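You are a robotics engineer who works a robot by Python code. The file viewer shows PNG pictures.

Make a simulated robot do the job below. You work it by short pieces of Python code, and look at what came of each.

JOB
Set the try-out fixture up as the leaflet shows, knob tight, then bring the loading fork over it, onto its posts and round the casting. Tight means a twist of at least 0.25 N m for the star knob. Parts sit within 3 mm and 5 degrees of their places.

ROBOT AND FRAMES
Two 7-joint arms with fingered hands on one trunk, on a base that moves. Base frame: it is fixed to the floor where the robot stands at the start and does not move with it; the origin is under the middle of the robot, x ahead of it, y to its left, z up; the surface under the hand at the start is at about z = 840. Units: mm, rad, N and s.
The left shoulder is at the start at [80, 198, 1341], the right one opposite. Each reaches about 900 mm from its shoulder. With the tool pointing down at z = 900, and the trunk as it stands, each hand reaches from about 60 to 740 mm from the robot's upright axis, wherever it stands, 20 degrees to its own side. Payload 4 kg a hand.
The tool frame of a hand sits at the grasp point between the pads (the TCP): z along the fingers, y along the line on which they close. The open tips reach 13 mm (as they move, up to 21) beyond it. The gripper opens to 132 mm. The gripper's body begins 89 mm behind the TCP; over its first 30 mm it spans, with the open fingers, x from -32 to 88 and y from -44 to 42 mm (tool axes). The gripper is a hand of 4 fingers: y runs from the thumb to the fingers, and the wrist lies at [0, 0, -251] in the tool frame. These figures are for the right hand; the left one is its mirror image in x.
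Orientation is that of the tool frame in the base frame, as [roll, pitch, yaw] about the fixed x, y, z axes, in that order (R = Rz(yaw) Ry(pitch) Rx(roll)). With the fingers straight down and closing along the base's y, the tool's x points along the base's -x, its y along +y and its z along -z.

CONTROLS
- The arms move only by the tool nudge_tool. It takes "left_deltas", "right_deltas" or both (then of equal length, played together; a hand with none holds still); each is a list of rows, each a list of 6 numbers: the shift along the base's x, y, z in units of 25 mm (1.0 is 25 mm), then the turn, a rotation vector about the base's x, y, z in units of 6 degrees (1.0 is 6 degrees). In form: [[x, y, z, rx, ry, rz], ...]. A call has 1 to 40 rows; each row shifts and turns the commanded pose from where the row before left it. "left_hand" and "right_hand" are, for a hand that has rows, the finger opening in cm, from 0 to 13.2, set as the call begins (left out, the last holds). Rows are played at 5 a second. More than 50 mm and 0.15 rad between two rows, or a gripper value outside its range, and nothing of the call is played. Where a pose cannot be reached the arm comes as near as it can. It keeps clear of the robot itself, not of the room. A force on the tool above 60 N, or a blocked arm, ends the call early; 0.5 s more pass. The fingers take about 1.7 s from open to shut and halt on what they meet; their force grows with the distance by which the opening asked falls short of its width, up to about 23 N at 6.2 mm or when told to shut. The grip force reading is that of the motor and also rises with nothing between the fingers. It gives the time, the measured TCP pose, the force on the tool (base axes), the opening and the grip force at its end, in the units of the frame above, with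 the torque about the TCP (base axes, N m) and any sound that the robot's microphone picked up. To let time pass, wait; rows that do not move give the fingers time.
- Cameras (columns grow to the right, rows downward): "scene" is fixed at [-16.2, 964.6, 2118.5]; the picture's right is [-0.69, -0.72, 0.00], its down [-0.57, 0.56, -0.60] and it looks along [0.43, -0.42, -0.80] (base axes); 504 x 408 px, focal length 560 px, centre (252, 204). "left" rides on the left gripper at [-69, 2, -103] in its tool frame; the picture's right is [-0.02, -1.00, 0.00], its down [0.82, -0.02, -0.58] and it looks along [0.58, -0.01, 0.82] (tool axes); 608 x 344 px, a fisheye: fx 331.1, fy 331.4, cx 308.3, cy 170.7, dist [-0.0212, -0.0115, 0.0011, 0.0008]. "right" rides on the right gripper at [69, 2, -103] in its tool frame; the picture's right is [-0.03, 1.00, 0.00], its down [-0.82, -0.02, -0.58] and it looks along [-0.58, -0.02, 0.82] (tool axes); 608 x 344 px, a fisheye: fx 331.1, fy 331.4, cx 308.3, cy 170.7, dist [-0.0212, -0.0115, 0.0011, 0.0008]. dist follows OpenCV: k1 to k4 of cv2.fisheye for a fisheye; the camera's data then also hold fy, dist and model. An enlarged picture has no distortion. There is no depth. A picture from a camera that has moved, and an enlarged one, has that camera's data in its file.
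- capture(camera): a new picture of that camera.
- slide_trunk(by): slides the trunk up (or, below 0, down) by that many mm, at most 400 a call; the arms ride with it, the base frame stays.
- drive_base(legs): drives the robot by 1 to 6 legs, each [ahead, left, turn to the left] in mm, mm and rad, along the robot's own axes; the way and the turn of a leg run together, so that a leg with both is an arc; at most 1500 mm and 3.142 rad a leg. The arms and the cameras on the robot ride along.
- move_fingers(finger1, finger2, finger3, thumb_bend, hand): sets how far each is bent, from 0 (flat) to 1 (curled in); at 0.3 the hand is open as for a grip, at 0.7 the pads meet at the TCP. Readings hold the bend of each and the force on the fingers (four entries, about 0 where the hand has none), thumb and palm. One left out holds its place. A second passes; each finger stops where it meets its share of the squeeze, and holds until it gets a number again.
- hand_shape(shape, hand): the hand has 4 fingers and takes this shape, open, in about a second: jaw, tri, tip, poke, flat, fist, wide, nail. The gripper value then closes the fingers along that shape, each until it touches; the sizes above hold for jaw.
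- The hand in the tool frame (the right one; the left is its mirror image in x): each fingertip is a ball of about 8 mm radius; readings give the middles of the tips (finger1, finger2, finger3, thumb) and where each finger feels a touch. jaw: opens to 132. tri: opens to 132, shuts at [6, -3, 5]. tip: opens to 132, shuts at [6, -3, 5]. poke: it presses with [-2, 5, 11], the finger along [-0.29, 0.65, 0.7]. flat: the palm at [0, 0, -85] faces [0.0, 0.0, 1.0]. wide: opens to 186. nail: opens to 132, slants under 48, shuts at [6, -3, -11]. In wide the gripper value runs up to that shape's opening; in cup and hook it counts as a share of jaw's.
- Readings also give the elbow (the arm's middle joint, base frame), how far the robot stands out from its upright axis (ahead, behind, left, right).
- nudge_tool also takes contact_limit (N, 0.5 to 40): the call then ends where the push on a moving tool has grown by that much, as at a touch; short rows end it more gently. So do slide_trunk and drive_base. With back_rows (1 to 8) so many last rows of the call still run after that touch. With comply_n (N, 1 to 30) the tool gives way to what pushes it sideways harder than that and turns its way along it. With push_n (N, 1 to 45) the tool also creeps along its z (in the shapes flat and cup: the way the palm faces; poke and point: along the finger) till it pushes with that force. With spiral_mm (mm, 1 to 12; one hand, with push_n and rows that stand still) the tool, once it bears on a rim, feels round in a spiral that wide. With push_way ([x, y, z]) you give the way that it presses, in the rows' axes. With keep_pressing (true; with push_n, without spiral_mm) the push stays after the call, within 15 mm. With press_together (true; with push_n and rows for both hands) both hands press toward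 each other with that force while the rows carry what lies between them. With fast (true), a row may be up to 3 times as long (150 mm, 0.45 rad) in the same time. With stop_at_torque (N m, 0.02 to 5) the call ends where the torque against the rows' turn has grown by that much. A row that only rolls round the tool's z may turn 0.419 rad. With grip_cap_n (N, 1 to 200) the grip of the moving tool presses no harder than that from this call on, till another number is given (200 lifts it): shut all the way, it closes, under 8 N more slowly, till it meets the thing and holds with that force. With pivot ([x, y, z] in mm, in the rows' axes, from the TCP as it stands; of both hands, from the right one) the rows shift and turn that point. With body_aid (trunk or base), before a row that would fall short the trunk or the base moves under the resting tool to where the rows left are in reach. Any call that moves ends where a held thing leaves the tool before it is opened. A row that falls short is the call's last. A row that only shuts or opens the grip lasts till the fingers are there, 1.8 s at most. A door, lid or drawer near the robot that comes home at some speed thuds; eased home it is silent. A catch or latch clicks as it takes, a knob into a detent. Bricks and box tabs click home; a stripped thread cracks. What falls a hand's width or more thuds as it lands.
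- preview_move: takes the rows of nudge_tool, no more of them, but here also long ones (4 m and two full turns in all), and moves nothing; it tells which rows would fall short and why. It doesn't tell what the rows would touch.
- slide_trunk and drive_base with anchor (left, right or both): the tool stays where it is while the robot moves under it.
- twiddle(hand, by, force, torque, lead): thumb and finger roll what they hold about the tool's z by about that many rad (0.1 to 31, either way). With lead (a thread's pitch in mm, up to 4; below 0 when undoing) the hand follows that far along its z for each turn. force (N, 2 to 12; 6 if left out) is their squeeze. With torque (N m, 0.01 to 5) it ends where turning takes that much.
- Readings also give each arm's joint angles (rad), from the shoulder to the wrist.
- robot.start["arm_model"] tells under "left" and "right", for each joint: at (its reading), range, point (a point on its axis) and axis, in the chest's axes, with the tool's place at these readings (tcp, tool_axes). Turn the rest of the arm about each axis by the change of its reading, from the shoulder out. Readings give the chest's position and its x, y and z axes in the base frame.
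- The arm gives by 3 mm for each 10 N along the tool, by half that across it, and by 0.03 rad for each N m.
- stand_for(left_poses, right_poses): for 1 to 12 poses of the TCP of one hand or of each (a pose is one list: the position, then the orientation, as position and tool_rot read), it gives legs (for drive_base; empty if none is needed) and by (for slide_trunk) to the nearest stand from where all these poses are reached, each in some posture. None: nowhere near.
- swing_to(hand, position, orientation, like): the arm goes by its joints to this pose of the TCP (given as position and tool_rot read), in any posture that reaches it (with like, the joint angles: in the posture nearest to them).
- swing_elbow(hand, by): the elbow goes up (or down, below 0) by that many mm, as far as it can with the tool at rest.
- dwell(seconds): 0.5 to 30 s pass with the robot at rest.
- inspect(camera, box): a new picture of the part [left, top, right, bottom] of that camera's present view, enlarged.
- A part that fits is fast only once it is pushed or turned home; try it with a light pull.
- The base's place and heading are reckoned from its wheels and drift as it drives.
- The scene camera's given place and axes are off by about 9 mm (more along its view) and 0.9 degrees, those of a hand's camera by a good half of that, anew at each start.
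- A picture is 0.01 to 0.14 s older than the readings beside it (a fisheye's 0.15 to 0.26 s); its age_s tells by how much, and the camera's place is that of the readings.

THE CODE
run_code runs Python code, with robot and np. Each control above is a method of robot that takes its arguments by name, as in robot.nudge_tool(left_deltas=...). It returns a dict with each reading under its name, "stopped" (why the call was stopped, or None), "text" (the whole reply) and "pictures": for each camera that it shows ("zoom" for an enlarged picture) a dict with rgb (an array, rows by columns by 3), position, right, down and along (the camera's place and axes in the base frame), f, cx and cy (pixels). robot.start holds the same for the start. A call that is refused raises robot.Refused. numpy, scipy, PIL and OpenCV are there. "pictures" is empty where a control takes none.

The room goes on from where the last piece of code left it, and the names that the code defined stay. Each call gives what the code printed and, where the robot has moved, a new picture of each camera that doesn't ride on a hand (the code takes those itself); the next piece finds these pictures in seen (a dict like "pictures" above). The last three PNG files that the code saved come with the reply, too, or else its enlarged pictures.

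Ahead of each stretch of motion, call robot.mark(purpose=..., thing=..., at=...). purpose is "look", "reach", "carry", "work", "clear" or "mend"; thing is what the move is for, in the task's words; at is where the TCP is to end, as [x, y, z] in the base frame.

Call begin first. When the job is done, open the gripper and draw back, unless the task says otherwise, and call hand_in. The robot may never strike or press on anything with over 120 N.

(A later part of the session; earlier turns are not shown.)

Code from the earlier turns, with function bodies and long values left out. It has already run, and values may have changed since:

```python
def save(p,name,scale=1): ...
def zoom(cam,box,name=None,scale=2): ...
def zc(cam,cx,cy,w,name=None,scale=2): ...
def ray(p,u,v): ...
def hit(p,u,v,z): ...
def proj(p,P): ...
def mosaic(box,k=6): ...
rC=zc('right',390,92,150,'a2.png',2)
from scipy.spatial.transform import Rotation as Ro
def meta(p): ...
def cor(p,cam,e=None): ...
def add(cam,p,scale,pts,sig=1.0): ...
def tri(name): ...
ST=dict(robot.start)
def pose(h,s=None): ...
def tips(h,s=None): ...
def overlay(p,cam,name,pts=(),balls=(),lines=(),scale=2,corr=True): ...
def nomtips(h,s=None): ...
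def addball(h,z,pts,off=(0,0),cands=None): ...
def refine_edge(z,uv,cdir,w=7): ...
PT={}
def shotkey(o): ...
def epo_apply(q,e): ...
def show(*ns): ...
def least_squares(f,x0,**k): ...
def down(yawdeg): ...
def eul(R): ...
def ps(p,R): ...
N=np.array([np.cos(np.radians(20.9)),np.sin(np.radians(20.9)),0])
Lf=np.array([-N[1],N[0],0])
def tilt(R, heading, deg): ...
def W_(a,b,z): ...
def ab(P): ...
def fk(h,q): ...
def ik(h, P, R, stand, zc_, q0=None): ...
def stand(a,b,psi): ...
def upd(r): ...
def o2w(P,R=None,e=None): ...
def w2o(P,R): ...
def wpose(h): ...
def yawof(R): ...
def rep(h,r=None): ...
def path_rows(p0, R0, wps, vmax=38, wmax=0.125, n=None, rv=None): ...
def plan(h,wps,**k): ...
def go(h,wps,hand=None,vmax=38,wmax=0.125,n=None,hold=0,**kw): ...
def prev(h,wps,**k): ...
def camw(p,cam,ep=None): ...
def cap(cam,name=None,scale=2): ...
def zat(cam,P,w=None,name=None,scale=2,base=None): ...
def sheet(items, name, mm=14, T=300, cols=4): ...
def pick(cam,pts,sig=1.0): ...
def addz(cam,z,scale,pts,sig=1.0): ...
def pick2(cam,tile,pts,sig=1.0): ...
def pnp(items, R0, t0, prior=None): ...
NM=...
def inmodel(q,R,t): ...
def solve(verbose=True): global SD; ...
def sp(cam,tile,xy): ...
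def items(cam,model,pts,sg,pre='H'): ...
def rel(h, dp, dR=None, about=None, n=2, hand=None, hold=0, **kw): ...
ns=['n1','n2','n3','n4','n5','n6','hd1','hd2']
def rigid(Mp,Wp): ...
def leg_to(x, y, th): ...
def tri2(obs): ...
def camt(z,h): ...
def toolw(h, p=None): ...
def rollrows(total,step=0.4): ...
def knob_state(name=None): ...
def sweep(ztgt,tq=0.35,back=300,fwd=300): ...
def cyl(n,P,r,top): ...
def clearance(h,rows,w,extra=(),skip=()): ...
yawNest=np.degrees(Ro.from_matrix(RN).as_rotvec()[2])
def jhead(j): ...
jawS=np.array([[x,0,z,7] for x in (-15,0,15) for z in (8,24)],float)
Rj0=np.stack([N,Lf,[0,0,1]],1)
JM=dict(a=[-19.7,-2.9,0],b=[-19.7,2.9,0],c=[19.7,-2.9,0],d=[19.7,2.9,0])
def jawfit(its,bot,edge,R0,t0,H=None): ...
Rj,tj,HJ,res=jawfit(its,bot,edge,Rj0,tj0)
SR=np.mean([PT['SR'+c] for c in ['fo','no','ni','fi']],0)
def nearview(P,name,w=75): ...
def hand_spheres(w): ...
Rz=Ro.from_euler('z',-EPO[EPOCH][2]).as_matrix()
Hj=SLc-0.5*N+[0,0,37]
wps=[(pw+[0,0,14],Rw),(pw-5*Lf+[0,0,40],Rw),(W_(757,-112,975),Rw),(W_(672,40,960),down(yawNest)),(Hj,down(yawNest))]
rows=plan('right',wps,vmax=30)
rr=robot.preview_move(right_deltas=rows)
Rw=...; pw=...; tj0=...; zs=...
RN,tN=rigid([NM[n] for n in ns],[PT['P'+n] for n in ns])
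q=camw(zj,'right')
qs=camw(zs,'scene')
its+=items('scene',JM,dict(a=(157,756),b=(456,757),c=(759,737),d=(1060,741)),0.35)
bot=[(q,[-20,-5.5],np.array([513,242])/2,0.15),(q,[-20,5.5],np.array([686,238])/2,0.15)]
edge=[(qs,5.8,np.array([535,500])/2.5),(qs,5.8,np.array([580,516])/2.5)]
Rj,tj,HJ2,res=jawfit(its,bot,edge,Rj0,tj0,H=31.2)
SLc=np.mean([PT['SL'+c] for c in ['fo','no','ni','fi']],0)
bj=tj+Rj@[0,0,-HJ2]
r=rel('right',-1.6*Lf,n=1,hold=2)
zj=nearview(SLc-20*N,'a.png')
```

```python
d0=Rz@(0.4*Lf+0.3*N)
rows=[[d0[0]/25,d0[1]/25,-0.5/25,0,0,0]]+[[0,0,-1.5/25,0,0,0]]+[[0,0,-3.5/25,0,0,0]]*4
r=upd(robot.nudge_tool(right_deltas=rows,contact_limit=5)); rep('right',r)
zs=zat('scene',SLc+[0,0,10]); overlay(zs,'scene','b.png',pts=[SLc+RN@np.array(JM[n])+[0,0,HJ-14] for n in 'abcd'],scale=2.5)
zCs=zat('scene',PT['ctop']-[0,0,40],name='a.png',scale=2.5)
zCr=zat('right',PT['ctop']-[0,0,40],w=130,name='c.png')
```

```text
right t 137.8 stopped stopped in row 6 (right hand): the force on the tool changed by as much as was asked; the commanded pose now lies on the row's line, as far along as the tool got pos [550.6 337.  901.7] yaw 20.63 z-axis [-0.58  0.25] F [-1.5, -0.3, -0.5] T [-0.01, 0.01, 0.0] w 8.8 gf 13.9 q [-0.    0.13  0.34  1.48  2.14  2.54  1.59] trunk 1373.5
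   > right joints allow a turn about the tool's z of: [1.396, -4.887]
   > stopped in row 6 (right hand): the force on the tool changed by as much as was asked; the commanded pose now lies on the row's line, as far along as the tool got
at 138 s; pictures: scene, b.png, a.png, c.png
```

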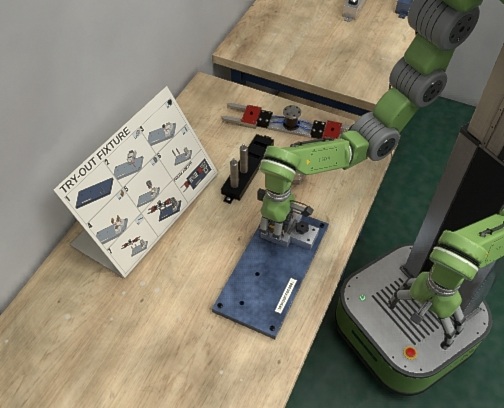

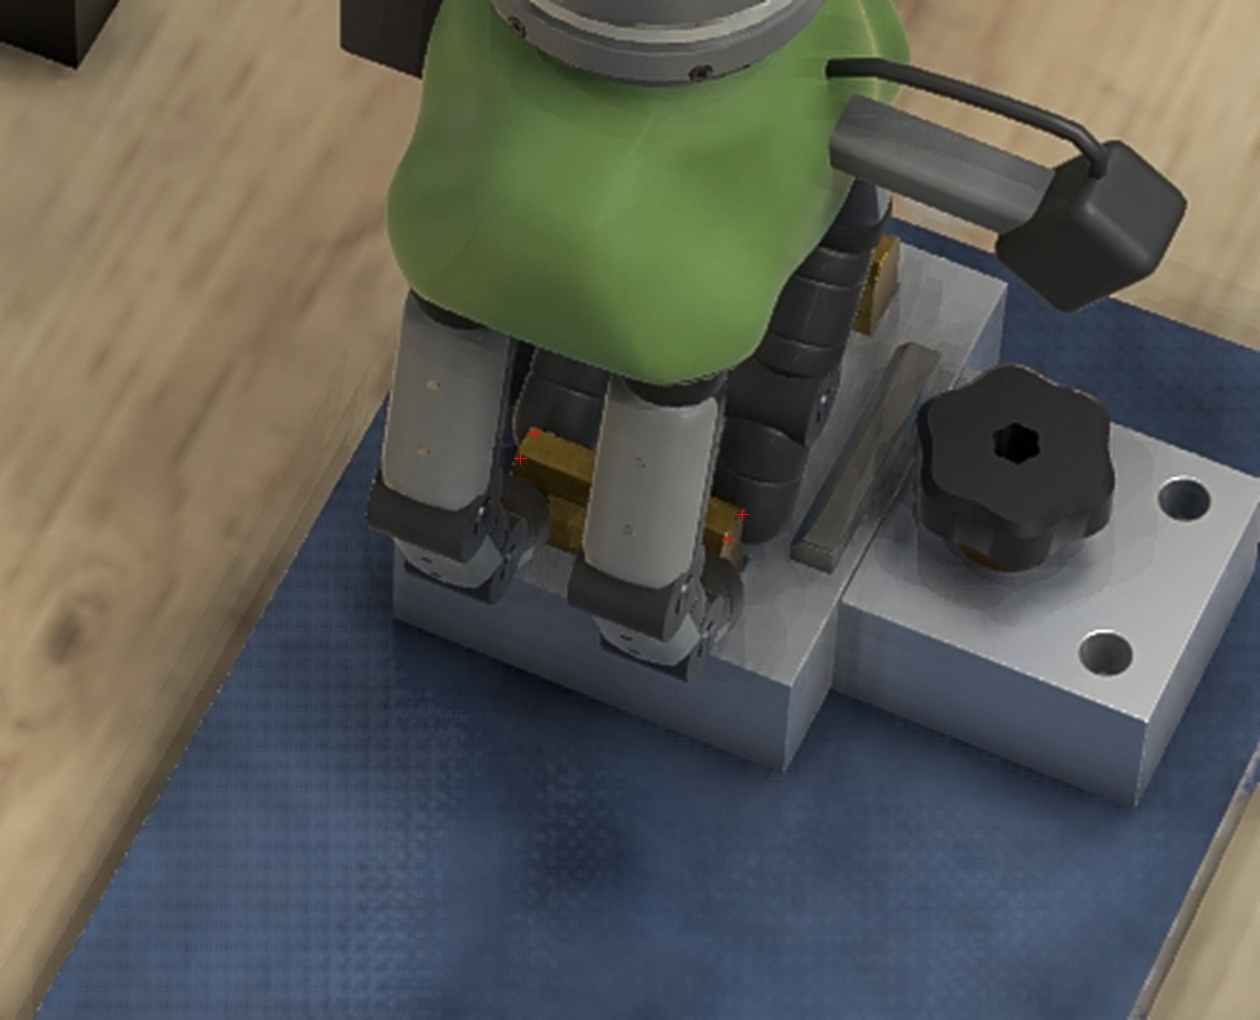

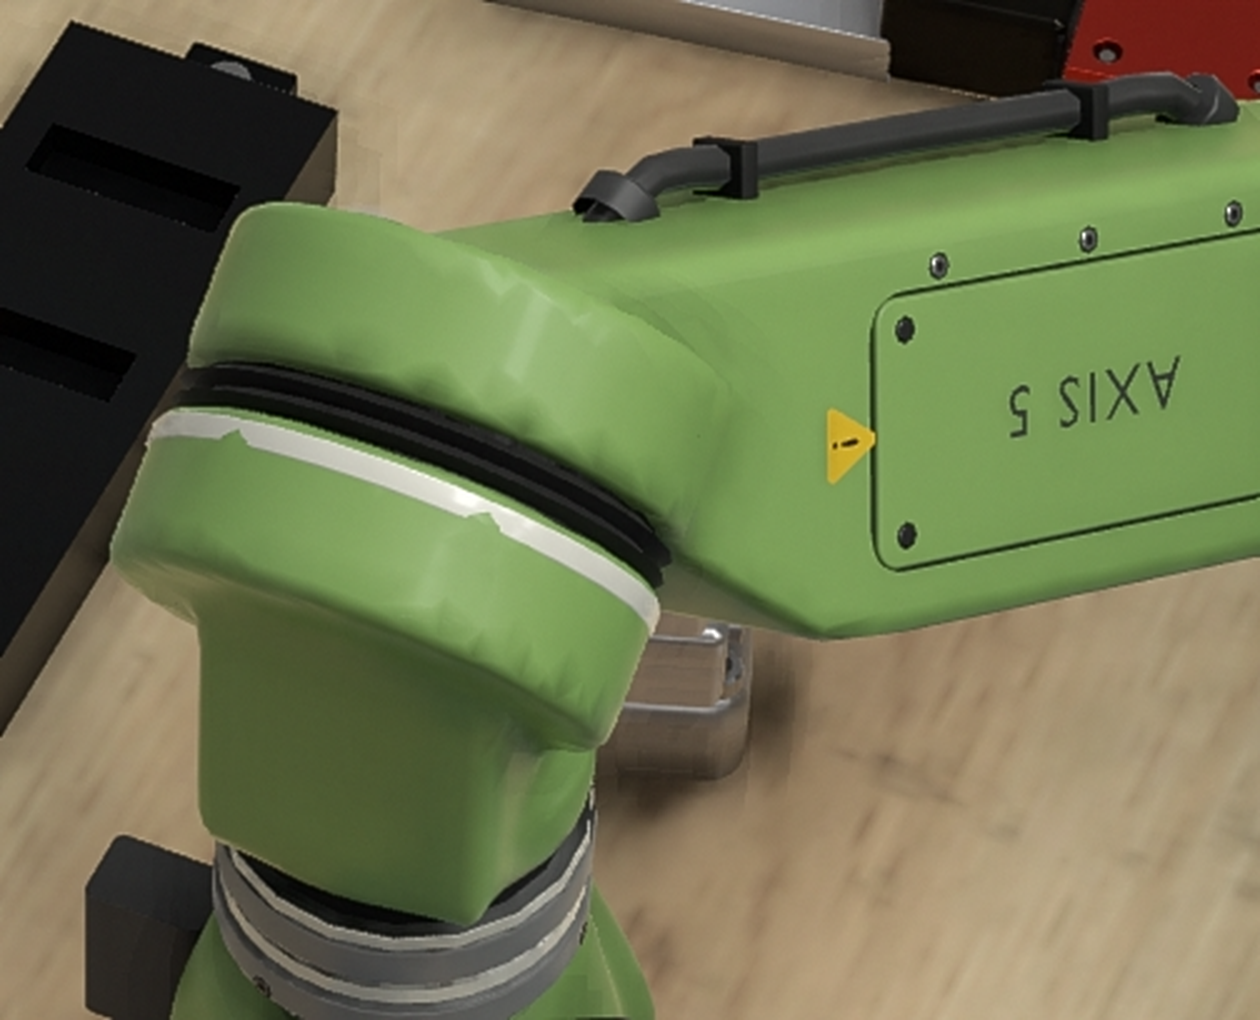

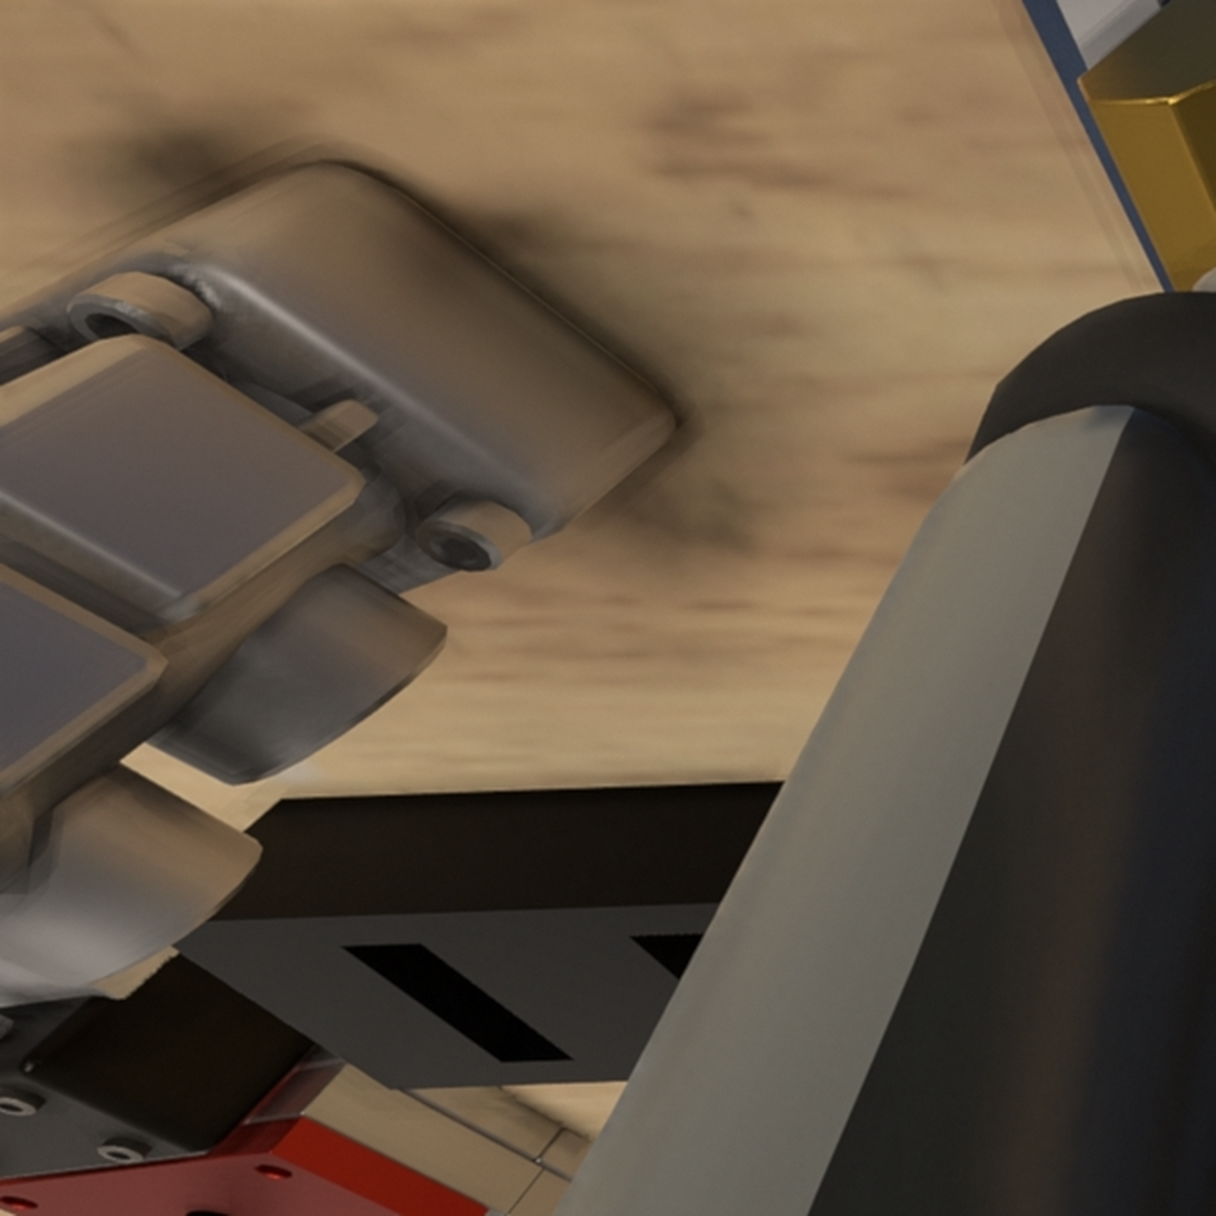

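```python
zC0=zc('scene',293,165,84); qs=camw(zC0,'scene'); qr=camw(dict(rC,ep=0),'right',0); q2=camw(zCr,'right')
Ct=PT['ctop']; zt=841.2; print('top',Ct.round(1),PT['cbut'].round(1))
def hd(a,b): return round(float(np.degrees(np.arctan2(b[1]-a[1],b[0]-a[0]))),1)
a_,b_=hit(qs,515/2.5,789/2.5,zt),hit(qs,730/2.5,801/2.5,zt); print('base front (scene)',hd(a_,b_),a_.round(1),b_.round(1))
a2,b2=hit(q2,400/2,197/2,zt),hit(q2,650/2,392/2,zt); print('base front (hand)',hd(a2,b2),a2.round(1),b2.round(1))
print('block edge',hd(hit(qr,655/2,590/2,926),hit(qr,845/2,447/2,926)),hd(hit(qr,795/2,706/2,926),hit(qr,945/2,597/2,926)),hd(hit(qs,612/2.5,571/2.5,926),hit(qs,712/2.5,577/2.5,926)))
hb=np.radians(132.5); eb=np.array([np.cos(hb),np.sin(hb),0]); ep_=np.array([-eb[1],eb[0],0])
def cf(P): d=P-Ct; return np.array([d@eb,d@ep_,P[2]]).round(1)
print('base front',cf(a_),cf(b_),cf(a2),cf(b2))
print('ring r',np.linalg.norm(hit(qs,531/2.5,388/2.5,Ct[2])-hit(qs,767/2.5,388/2.5,Ct[2]))/2)
print('port end',cf(tri2([(qs,(866/2.5,556/2.5)),(qr,(305/2,398/2))])))
print('block corners',cf(tri2([(qs,(716/2.5,578/2.5)),(qr,(856/2,442/2))])),cf(tri2([(qs,(606/2.5,573/2.5)),(qr,(948/2,582/2))])))
print('nipple',cf(tri2([(qs,(752/2.5,520/2.5)),(qr,(635/2,492/2))])))
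def online(q,uv,axis,val):
    d=ray(q,*uv); e={'b':eb,'p':ep_}[axis]; t_=(val-(q['position']-Ct)@e)/(d@e); return cf(q['position']+t_*d)
print('small boss end centre',online(qs,(455/2.5,452/2.5),'b',0),'lower',online(qs,(482/2.5,560/2.5),'b',0),'width px',92/5.4)
print('base sides',online(qs,(487/2.5,730/2.5),'b',18),online(qs,(757/2.5,740/2.5),'b',18))
for z_ in (900,908,916,924): print(z_,'tube tip',cf(hit(qr,197/2,815/2,z_)),'boss end',cf(hit(qr,280/2,888/2,z_)),'scene bump',cf(hit(qs,685/2.5,304/2.5,z_)))
```

```text
top [675.8 139.  930.1] [652.2 160.9 929.1]
base front (scene) -138.2 [674.6 171.2 841.2] [643.6 143.5 841.2]
base front (hand) 40.4 [645.2 147.1 841.2] [672.5 170.4 841.2]
block edge 130.2 130.9 -138.6
base front [ 24.6 -20.8 841.2] [ 25.1  20.7 841.2] [ 26.7  17.1 841.2] [ 25.4 -18.7 841.2]
ring r 22.052569553727693
port end [8.000e-01 4.320e+01 8.871e+02]
block corners [ 41.5  12.7 925.5] [ 40.9  -7.5 924.8]
nipple [ 21.9  20.3 919. ]
small boss end centre [ -0.  -35.9 910.4] lower [ -0.  -29.5 879.8] width px 17.037037037037035
base sides [ 18.  -26.8 850.7] [ 18.   25.2 851.5]
900 tube tip [-39.9  16.7 900. ] boss end [-38.9   1.6 900. ] scene bump [-50.2   7.4 900. ]
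908 tube tip [-38.   20.2 908. ] boss end [-37.    5.6 908. ] scene bump [-42.8   7.1 908. ]
916 tube tip [-36.1  23.6 916. ] boss end [-35.1   9.5 916. ] scene bump [-35.4   6.7 916. ]
924 tube tip [-34.2  27.1 924. ] boss end [-33.3  13.4 924. ] scene bump [-27.9   6.3 924. ]
at 138 s; pictures: 502_zoom.png
```

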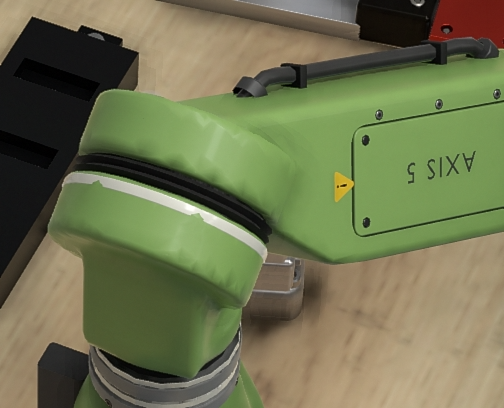

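```python
pw,Rw=wpose('right')
robot.mark(purpose='clear',thing='second brass jaw',at=(pw+[0,0,32]).round(0).tolist())
r=upd(robot.nudge_tool(right_deltas=[[0]*6,[0,0,0.45,0,0,0],[0,0,0.85,0,0,0]],right_hand=2.2)); rep('right')
cyl('jawL',SLc,21,905)
yawC=131+107-180-90
Hc=Ct+[0,0,27]
wps=[(W_(660,20,966),down(0)),(Hc,down(yawC))]
rows=plan('right',wps,vmax=34)
print(yawC,clearance('right',rows,52)); rr=robot.preview_move(right_deltas=rows); print(rr['text'])
if 'every row' in rr['text']:
    robot.mark(purpose='reach',thing='casting',at=[float(Ct[0]),float(Ct[1]),929])
    r=upd(robot.nudge_tool(right_deltas=rows+[[0]*6],right_hand=5.2)); rep('right',r)
    pr=cap('right','a.png')
    zc1=zat('right',Ct-[0,0,10],w=260,name='b.png')
    zs=zat('scene',SLc+[10,-30,10]); overlay(zs,'scene','c.png',pts=[S_+RN@np.array(JM[n])+[0,0,HJ-14] for n in 'abcd' for S_ in (SLc,SR)],scale=2.5)
```

```text
right t 139.7 stopped None pos [552.5 337.  933.6] yaw 20.74 z-axis [-0.58  0.24] F [-0.6, -0.2, 0.1] T [0.01, -0.01, 0.01] w 19.0 gf 0.0 q [-0.    0.1   0.47  1.46  1.99  2.72  1.44] trunk 1373.5
-32 {'casting': (13.1, 9), 'knob': (22.5, 0), 'jawR': (19.3, 0), 'jawL': (20.6, 0)}
every row is in reach
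right fingertips at the last pose, as now bent (base frame): [[659.0, 173.0, 954.0], [690.0, 156.0, 954.0], [677.0, 133.0, 954.0], [644.0, 150.0, 953.0]]
right t 142.2 stopped None pos [677.  139.1 957.8] yaw -31.92 z-axis [0.09 0.25] F [-0.1, -0.1, -0.2] T [0.03, -0.01, 0.03] w 52.1 gf 0.1 q [ 0.54 -0.58  1.03  1.61  1.83  2.88  1.66] trunk 1368.9
   > right joints allow a turn about the tool's z of: [1.222, 0.0]
at 142 s; pictures: scene, a.png, b.png, c.png
```

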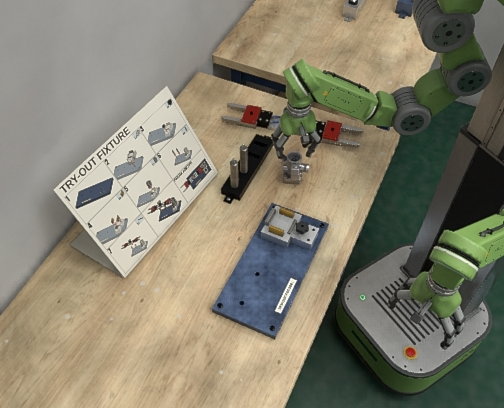

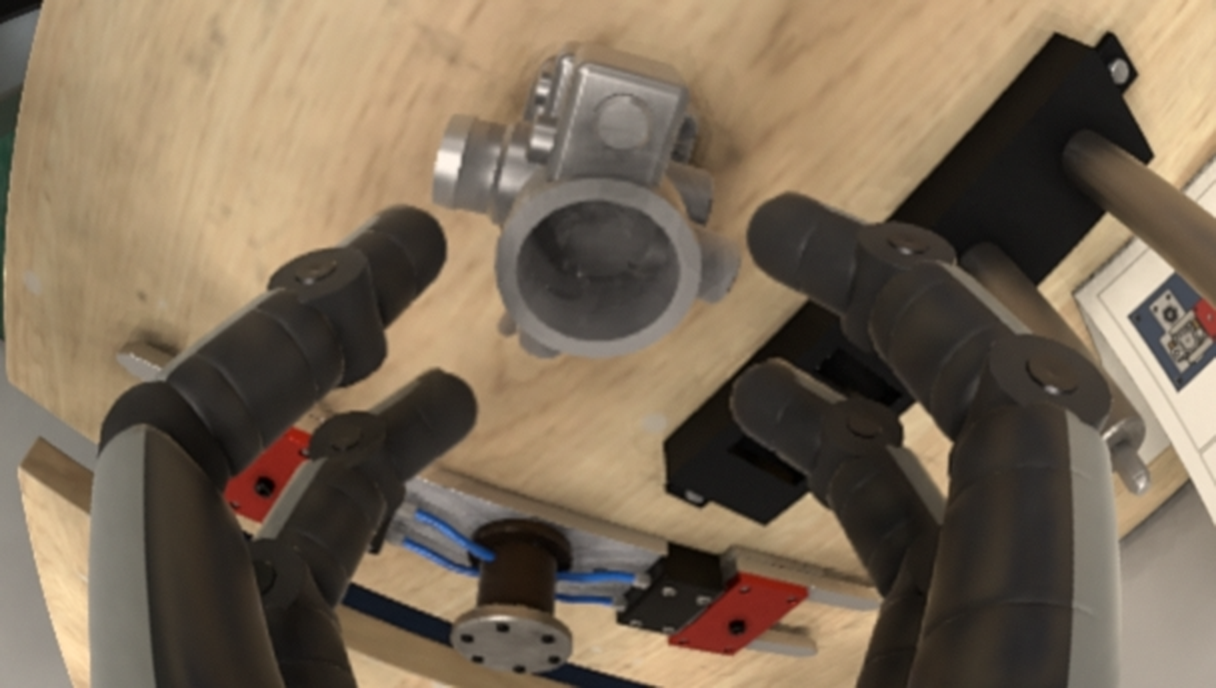

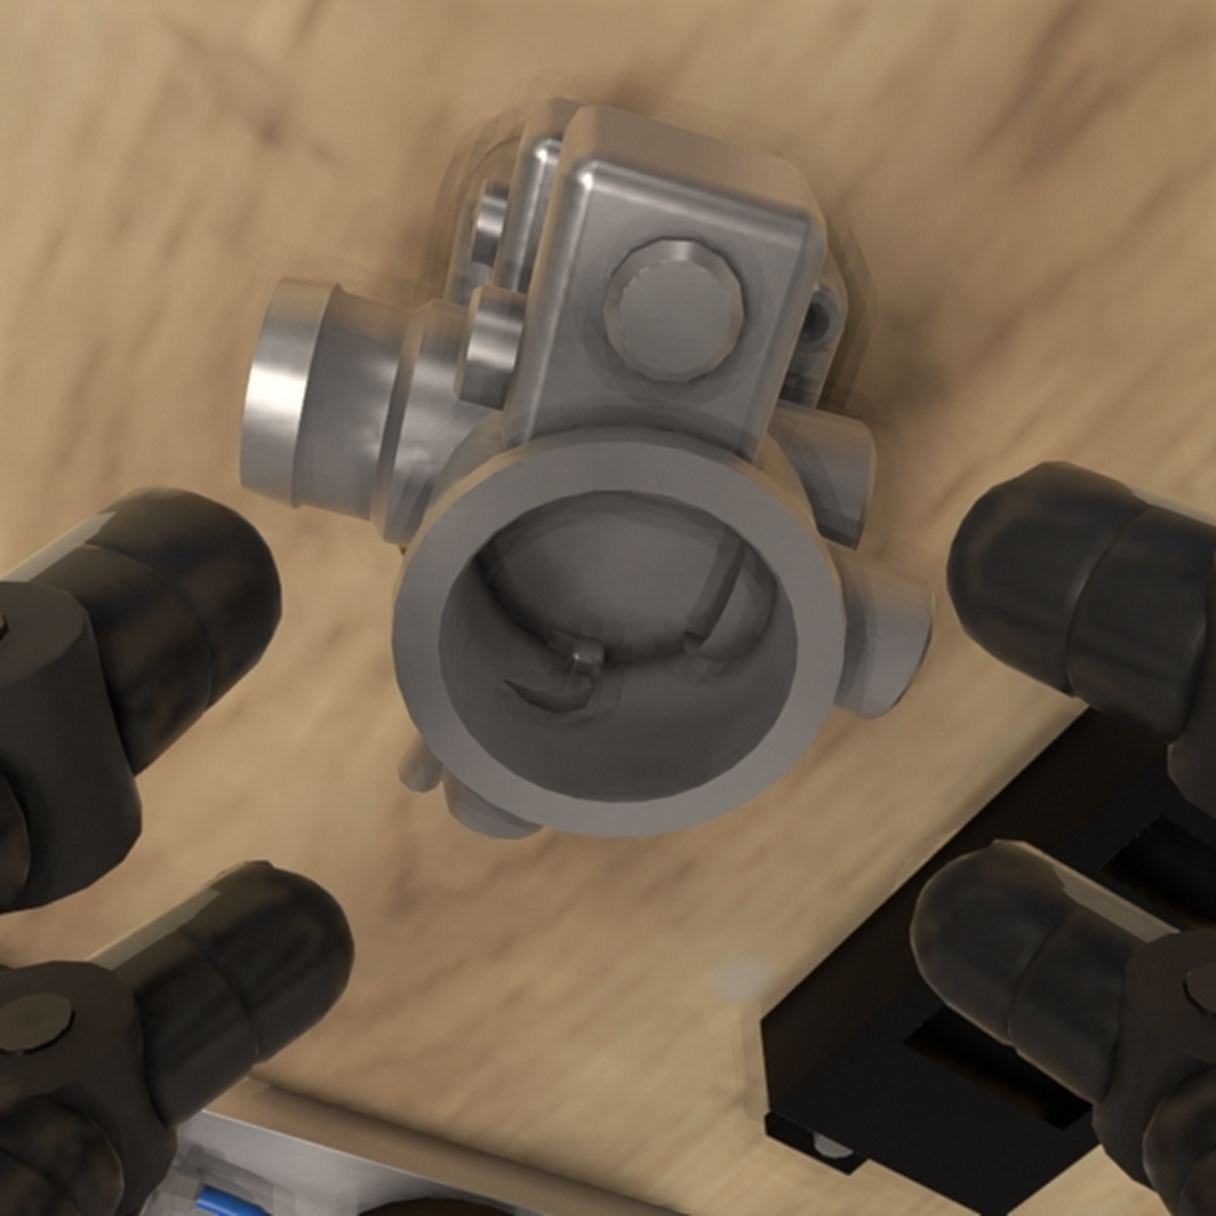

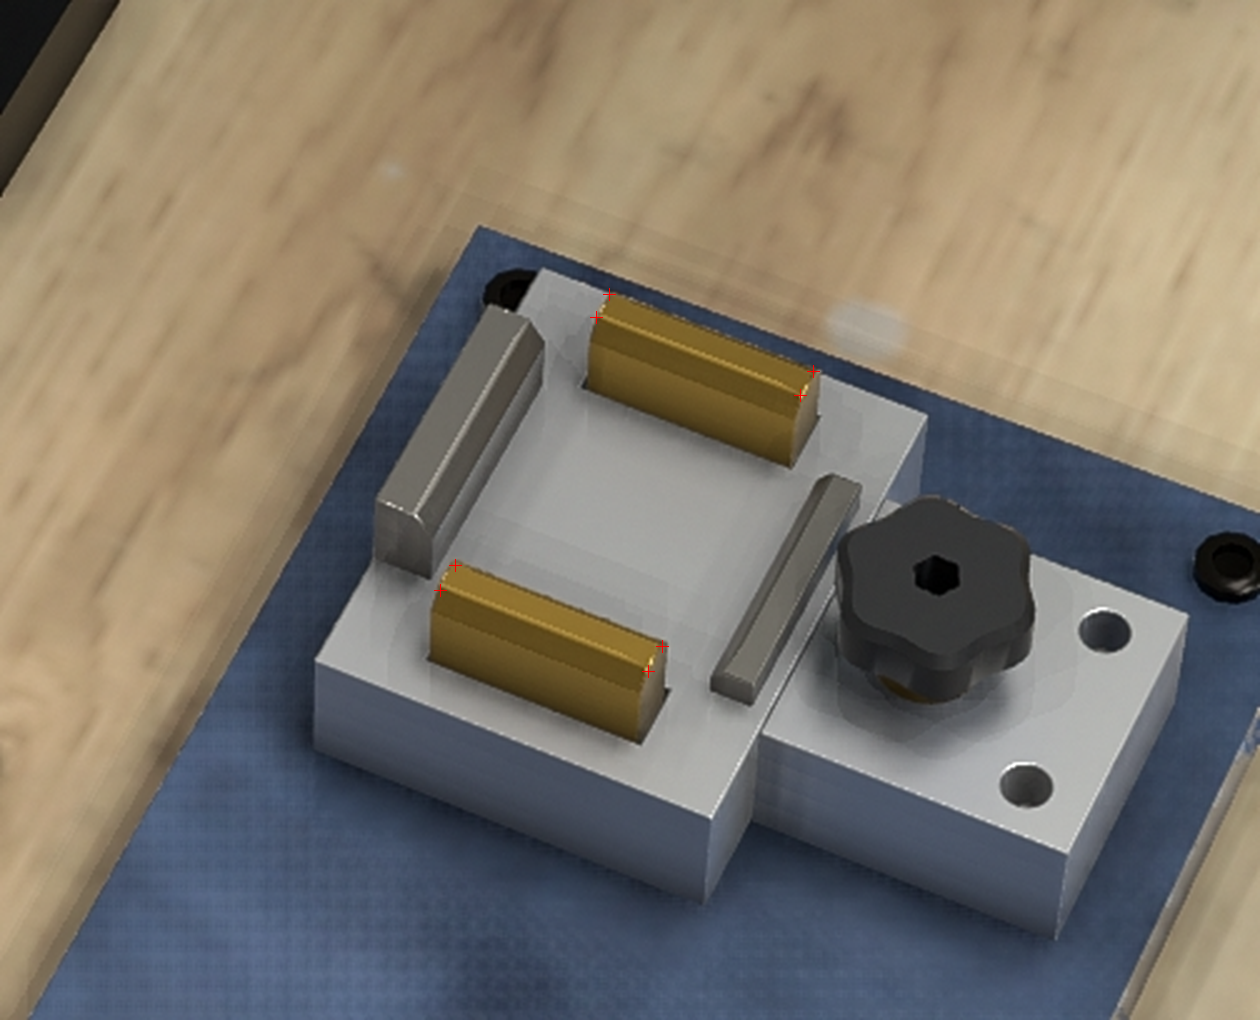

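```python
def circfit(q,uvs,z):
    P=np.array([hit(q,u,v,z) for u,v in uvs]); Am=np.c_[2*P[:,:2],np.ones(len(P))]; s=np.linalg.lstsq(Am,(P[:,:2]**2).sum(1),rcond=None)[0]
    r_=np.sqrt(s[2]+s[0]**2+s[1]**2); return np.array([s[0],s[1],z]),r_,np.abs(np.linalg.norm(P[:,:2]-s[:2],axis=1)-r_).max()
q=camw(zc1,'right')
inner=np.array([(440,640),(798,640),(618,490),(618,802),(490,532),(750,540),(490,757),(745,757)])/2
c_,r_,e_=circfit(q,inner,Ct[2]); print(c_.round(2),r_,e_)
addz('right',zc1,1,dict(ctop=tuple(proj(q,c_)))); addz('right',zc1,2,dict(cbut=(676,316),k1b=(761,1021)))
sheet([('right','k3'),('right','k3b'),('right','k2'),('right','r2')],'b.png',mm=10)
sol=solve(False); Ct=PT['ctop']; q=camw(zc1,'right'); print(Ct.round(2),PT['cbut'].round(2))
print('block edges',hd(hit(q,530/2,430/2,925.5),hit(q,590/2,190/2,925.5)),hd(hit(q,585/2,172/2,925.5),hit(q,805/2,225/2,925.5)))
Rg=down(yawC)
overlay(zc1,'right','a.png',balls=[(Ct+Rg@np.array([x,y,5.5]),8) for x in (-18,18) for y in (-22.5,22.5)],scale=2)
pt_,Rt_=toolw('right',pr); print(pt_.round(2),yawof(Rt_),np.degrees(Rt_[:2,2]))
```

```text
[674.85 140.   930.08] 17.192908582227865 0.17151613440168845
[675.99 138.97 930.12] [652.19 160.96 929.03]
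block edges 130.5 43.8
[676.02 139.61 956.92] -31.88100528358709 [0.20197283 0.08554646]
at 142 s; pictures: b.png, a.png
```

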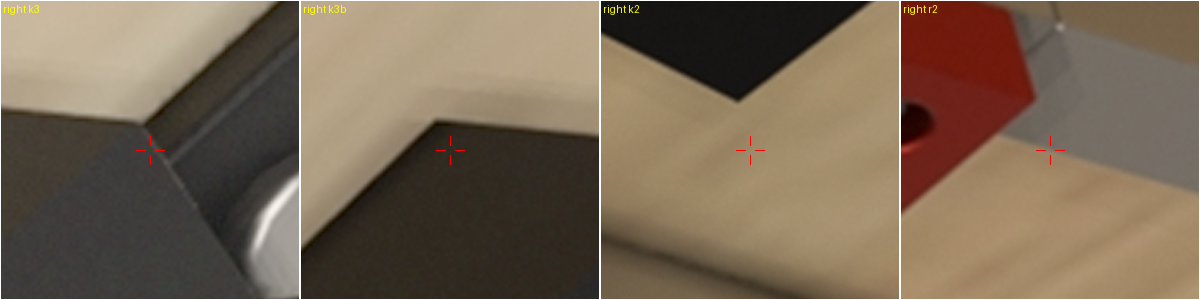

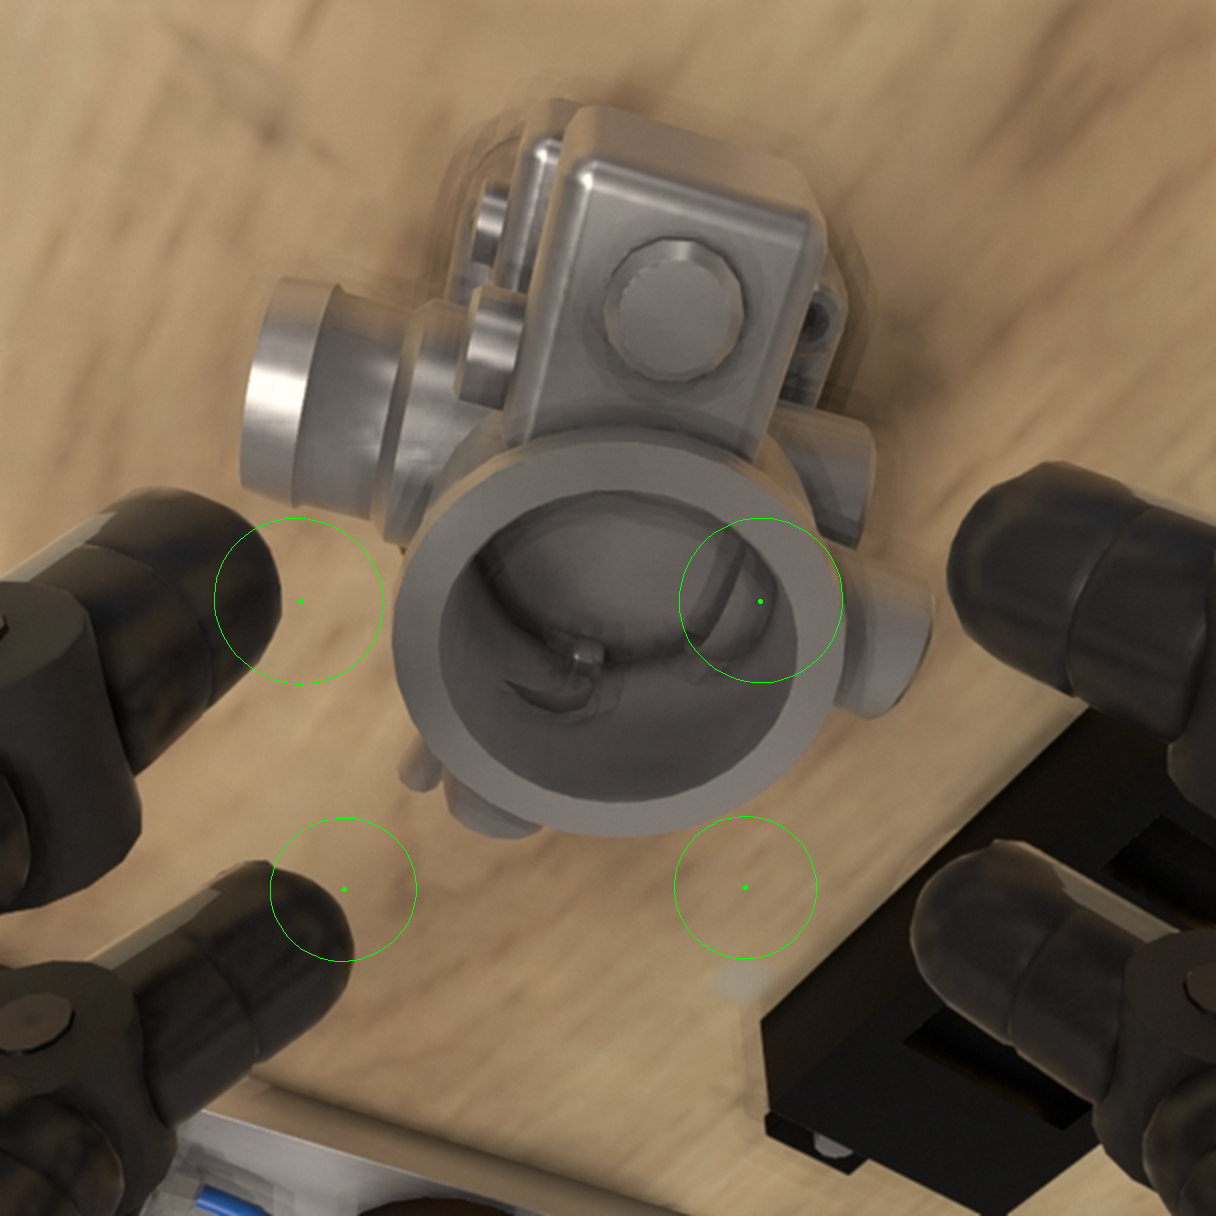

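```python
pick('right',dict(k3=(142,123),k3b=(436,120),k2=(739,102),r2=(1035,100)))
sol=solve(False); Ct=PT['ctop']
_ov=overlay
def overlay(p,cam,name,**k): return _ov(camw(p,cam),cam,name,corr=False,**k)
pt_,Rt_=toolw('right',pr)
r=rel('right',Ct+[0,0,-0.8]-pt_,n=3,hold=1)
pr=cap('right'); zc2=zat('right',Ct-[0,0,5],w=280)
qt=camt(zc2,'right'); t=np.linspace(0,2*np.pi,80)
_ov(qt,'right','a.png',corr=False,balls=[(np.array([x,y,5.]),8) for x in (-18,18) for y in (-22.5,22.5)],lines=[np.c_[22*np.cos(t),22*np.sin(t),np.full(80,-0.8)]],scale=2)
zs=zat('scene',Ct-[0,0,25],name='b.png',scale=2.5)
```

```text
right t 143.2 stopped None pos [674.8 140.3 926.6] yaw -31.92 z-axis [0.14 0.22] F [0.7, 0.2, 0.1] T [-0.02, 0.02, 0.04] w 52.1 gf 0.0 q [ 0.54 -0.48  0.8   1.72  1.93  2.78  1.76] trunk 1368.9
   > right joints allow a turn about the tool's z of: [1.222, -1.571]
at 143 s; pictures: scene, a.png, b.png
```

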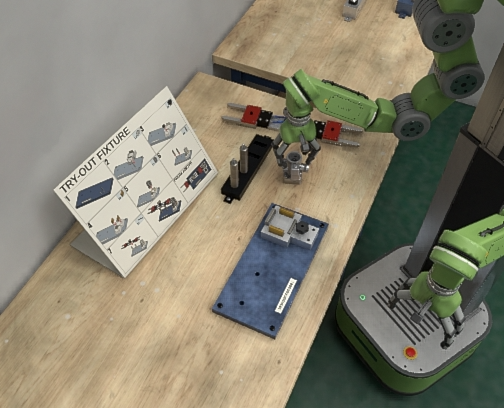

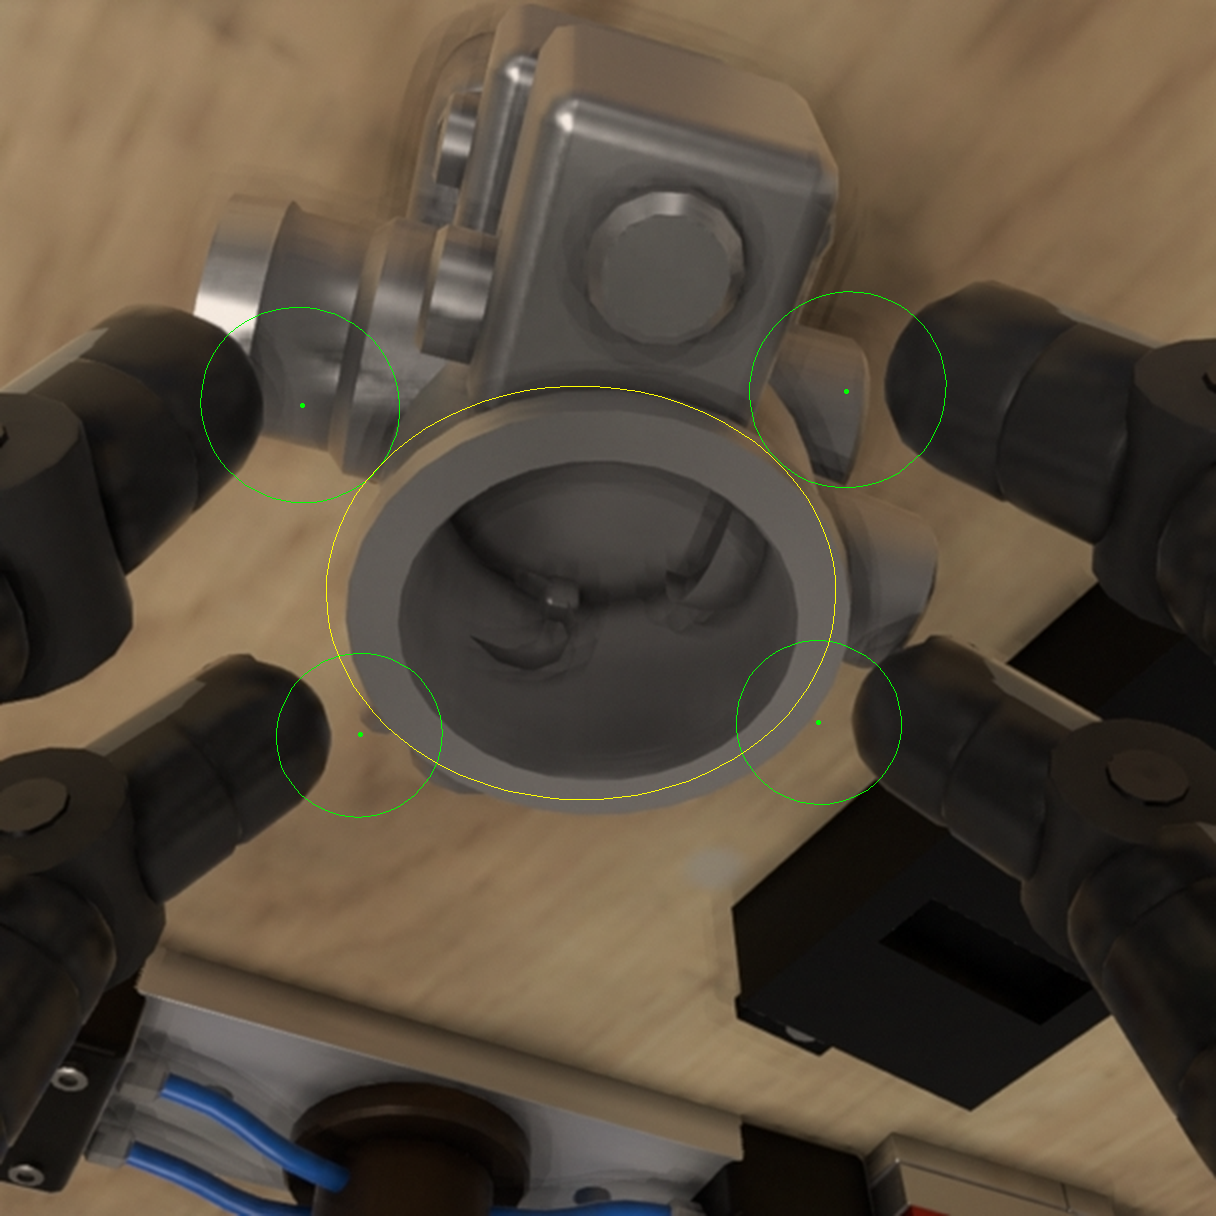

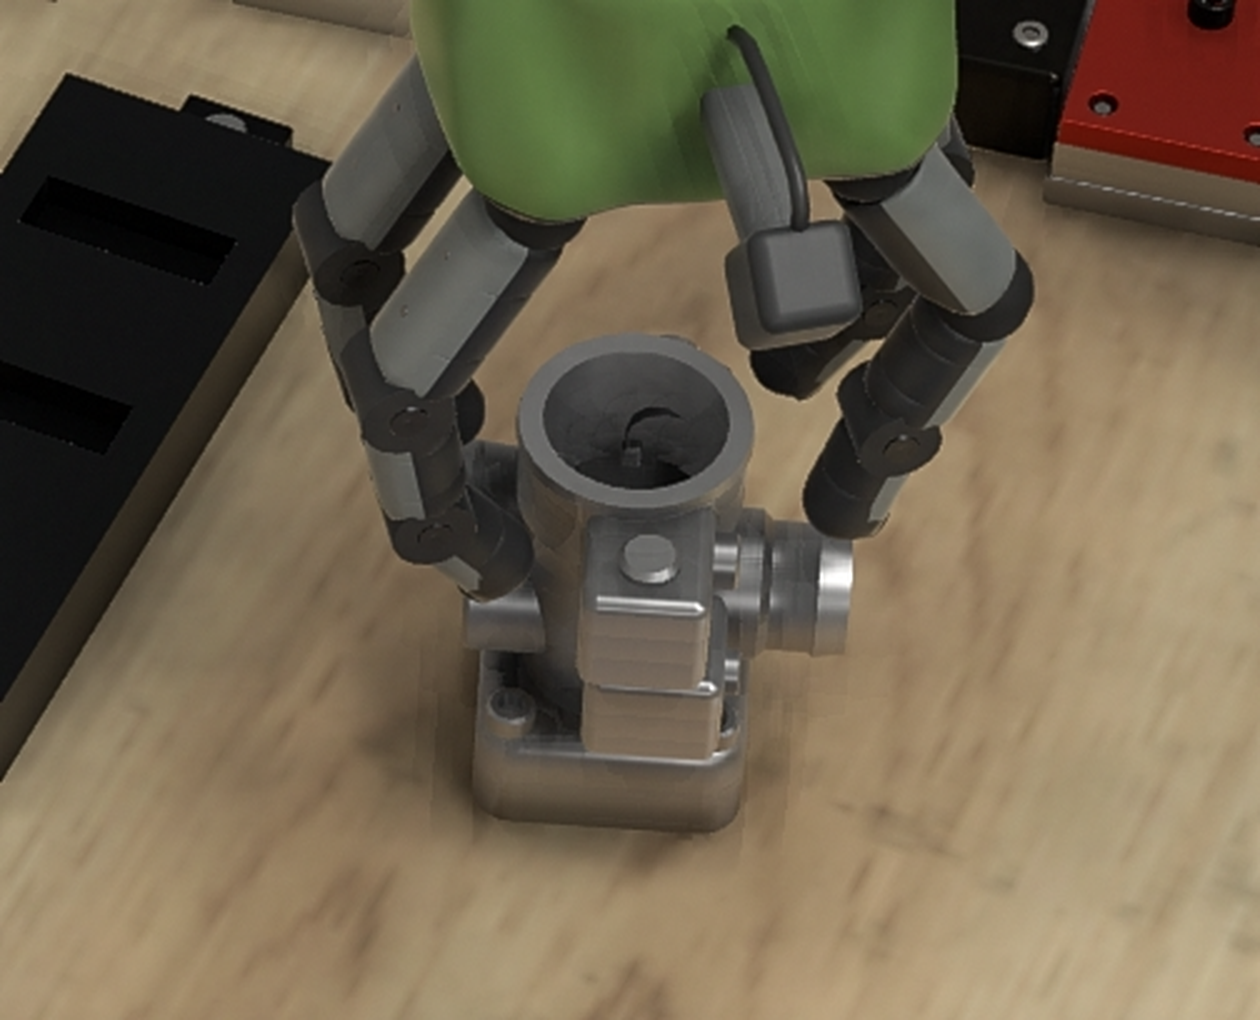

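```python
pw,Rw=wpose('right')
r=rel('right',Rw@np.array([0,1.3,-0.8]),Ro.from_euler('z',-3.5,degrees=True).as_matrix(),n=1,hand=4.6)
r=upd(robot.nudge_tool(right_deltas=[[0]*6]*2,right_hand=0,grip_cap_n=200)); rep('right',r); print(ST['right_fingertips'],ST['right_finger forces'],ST.get('right_touch'))
pr=cap('right'); zc2=zat('right',Ct-[0,0,5],w=280)
qt=camt(zc2,'right')
_ov(qt,'right','a.png',corr=False,lines=[np.c_[22*np.cos(t),22*np.sin(t),np.full(80,-0.8)]],scale=2)
zs=zat('scene',Ct-[0,0,25],name='b.png',scale=2.5)
```

```text
right t 143.9 stopped None pos [676.3 141.2 929.1] yaw -35.47 z-axis [0.1  0.04] F [-1.0, -0.4, 0.2] T [-0.03, 0.01, -0.02] w 45.3 gf 0.0 q [ 0.54 -0.47  0.8   1.72  1.9   2.8   1.8 ] trunk 1368.9
   > right joints allow a turn about the tool's z of: [1.222, -1.396]
right t 145.4 stopped None pos [676.1 140.8 928.8] yaw -35.42 z-axis [ 0.05 -0.22] F [-0.3, -0.1, 0.9] T [-0.12, 0.03, -0.05] w 24.0 gf 16.1 q [ 0.54 -0.47  0.81  1.71  1.9   2.8   1.8 ] trunk 1368.9
   > right joints allow a turn about the tool's z of: [1.222, -2.094]
[[18.9, 16.3, 4.3], [-18.4, 17.1, 3.9], [-17.6, -22.0, 4.8], [17.4, -17.9, 4.1]] [23.8, 19.8, 19.5, 0.0, 25.4, 0.0] [[16.7, 13.1, 5.2], [-15.3, 13.0, 4.1], [-22.7, -21.4, 13.8], [18.5, -14.8, 4.0]]
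at 145 s; pictures: scene, a.png, b.png
```

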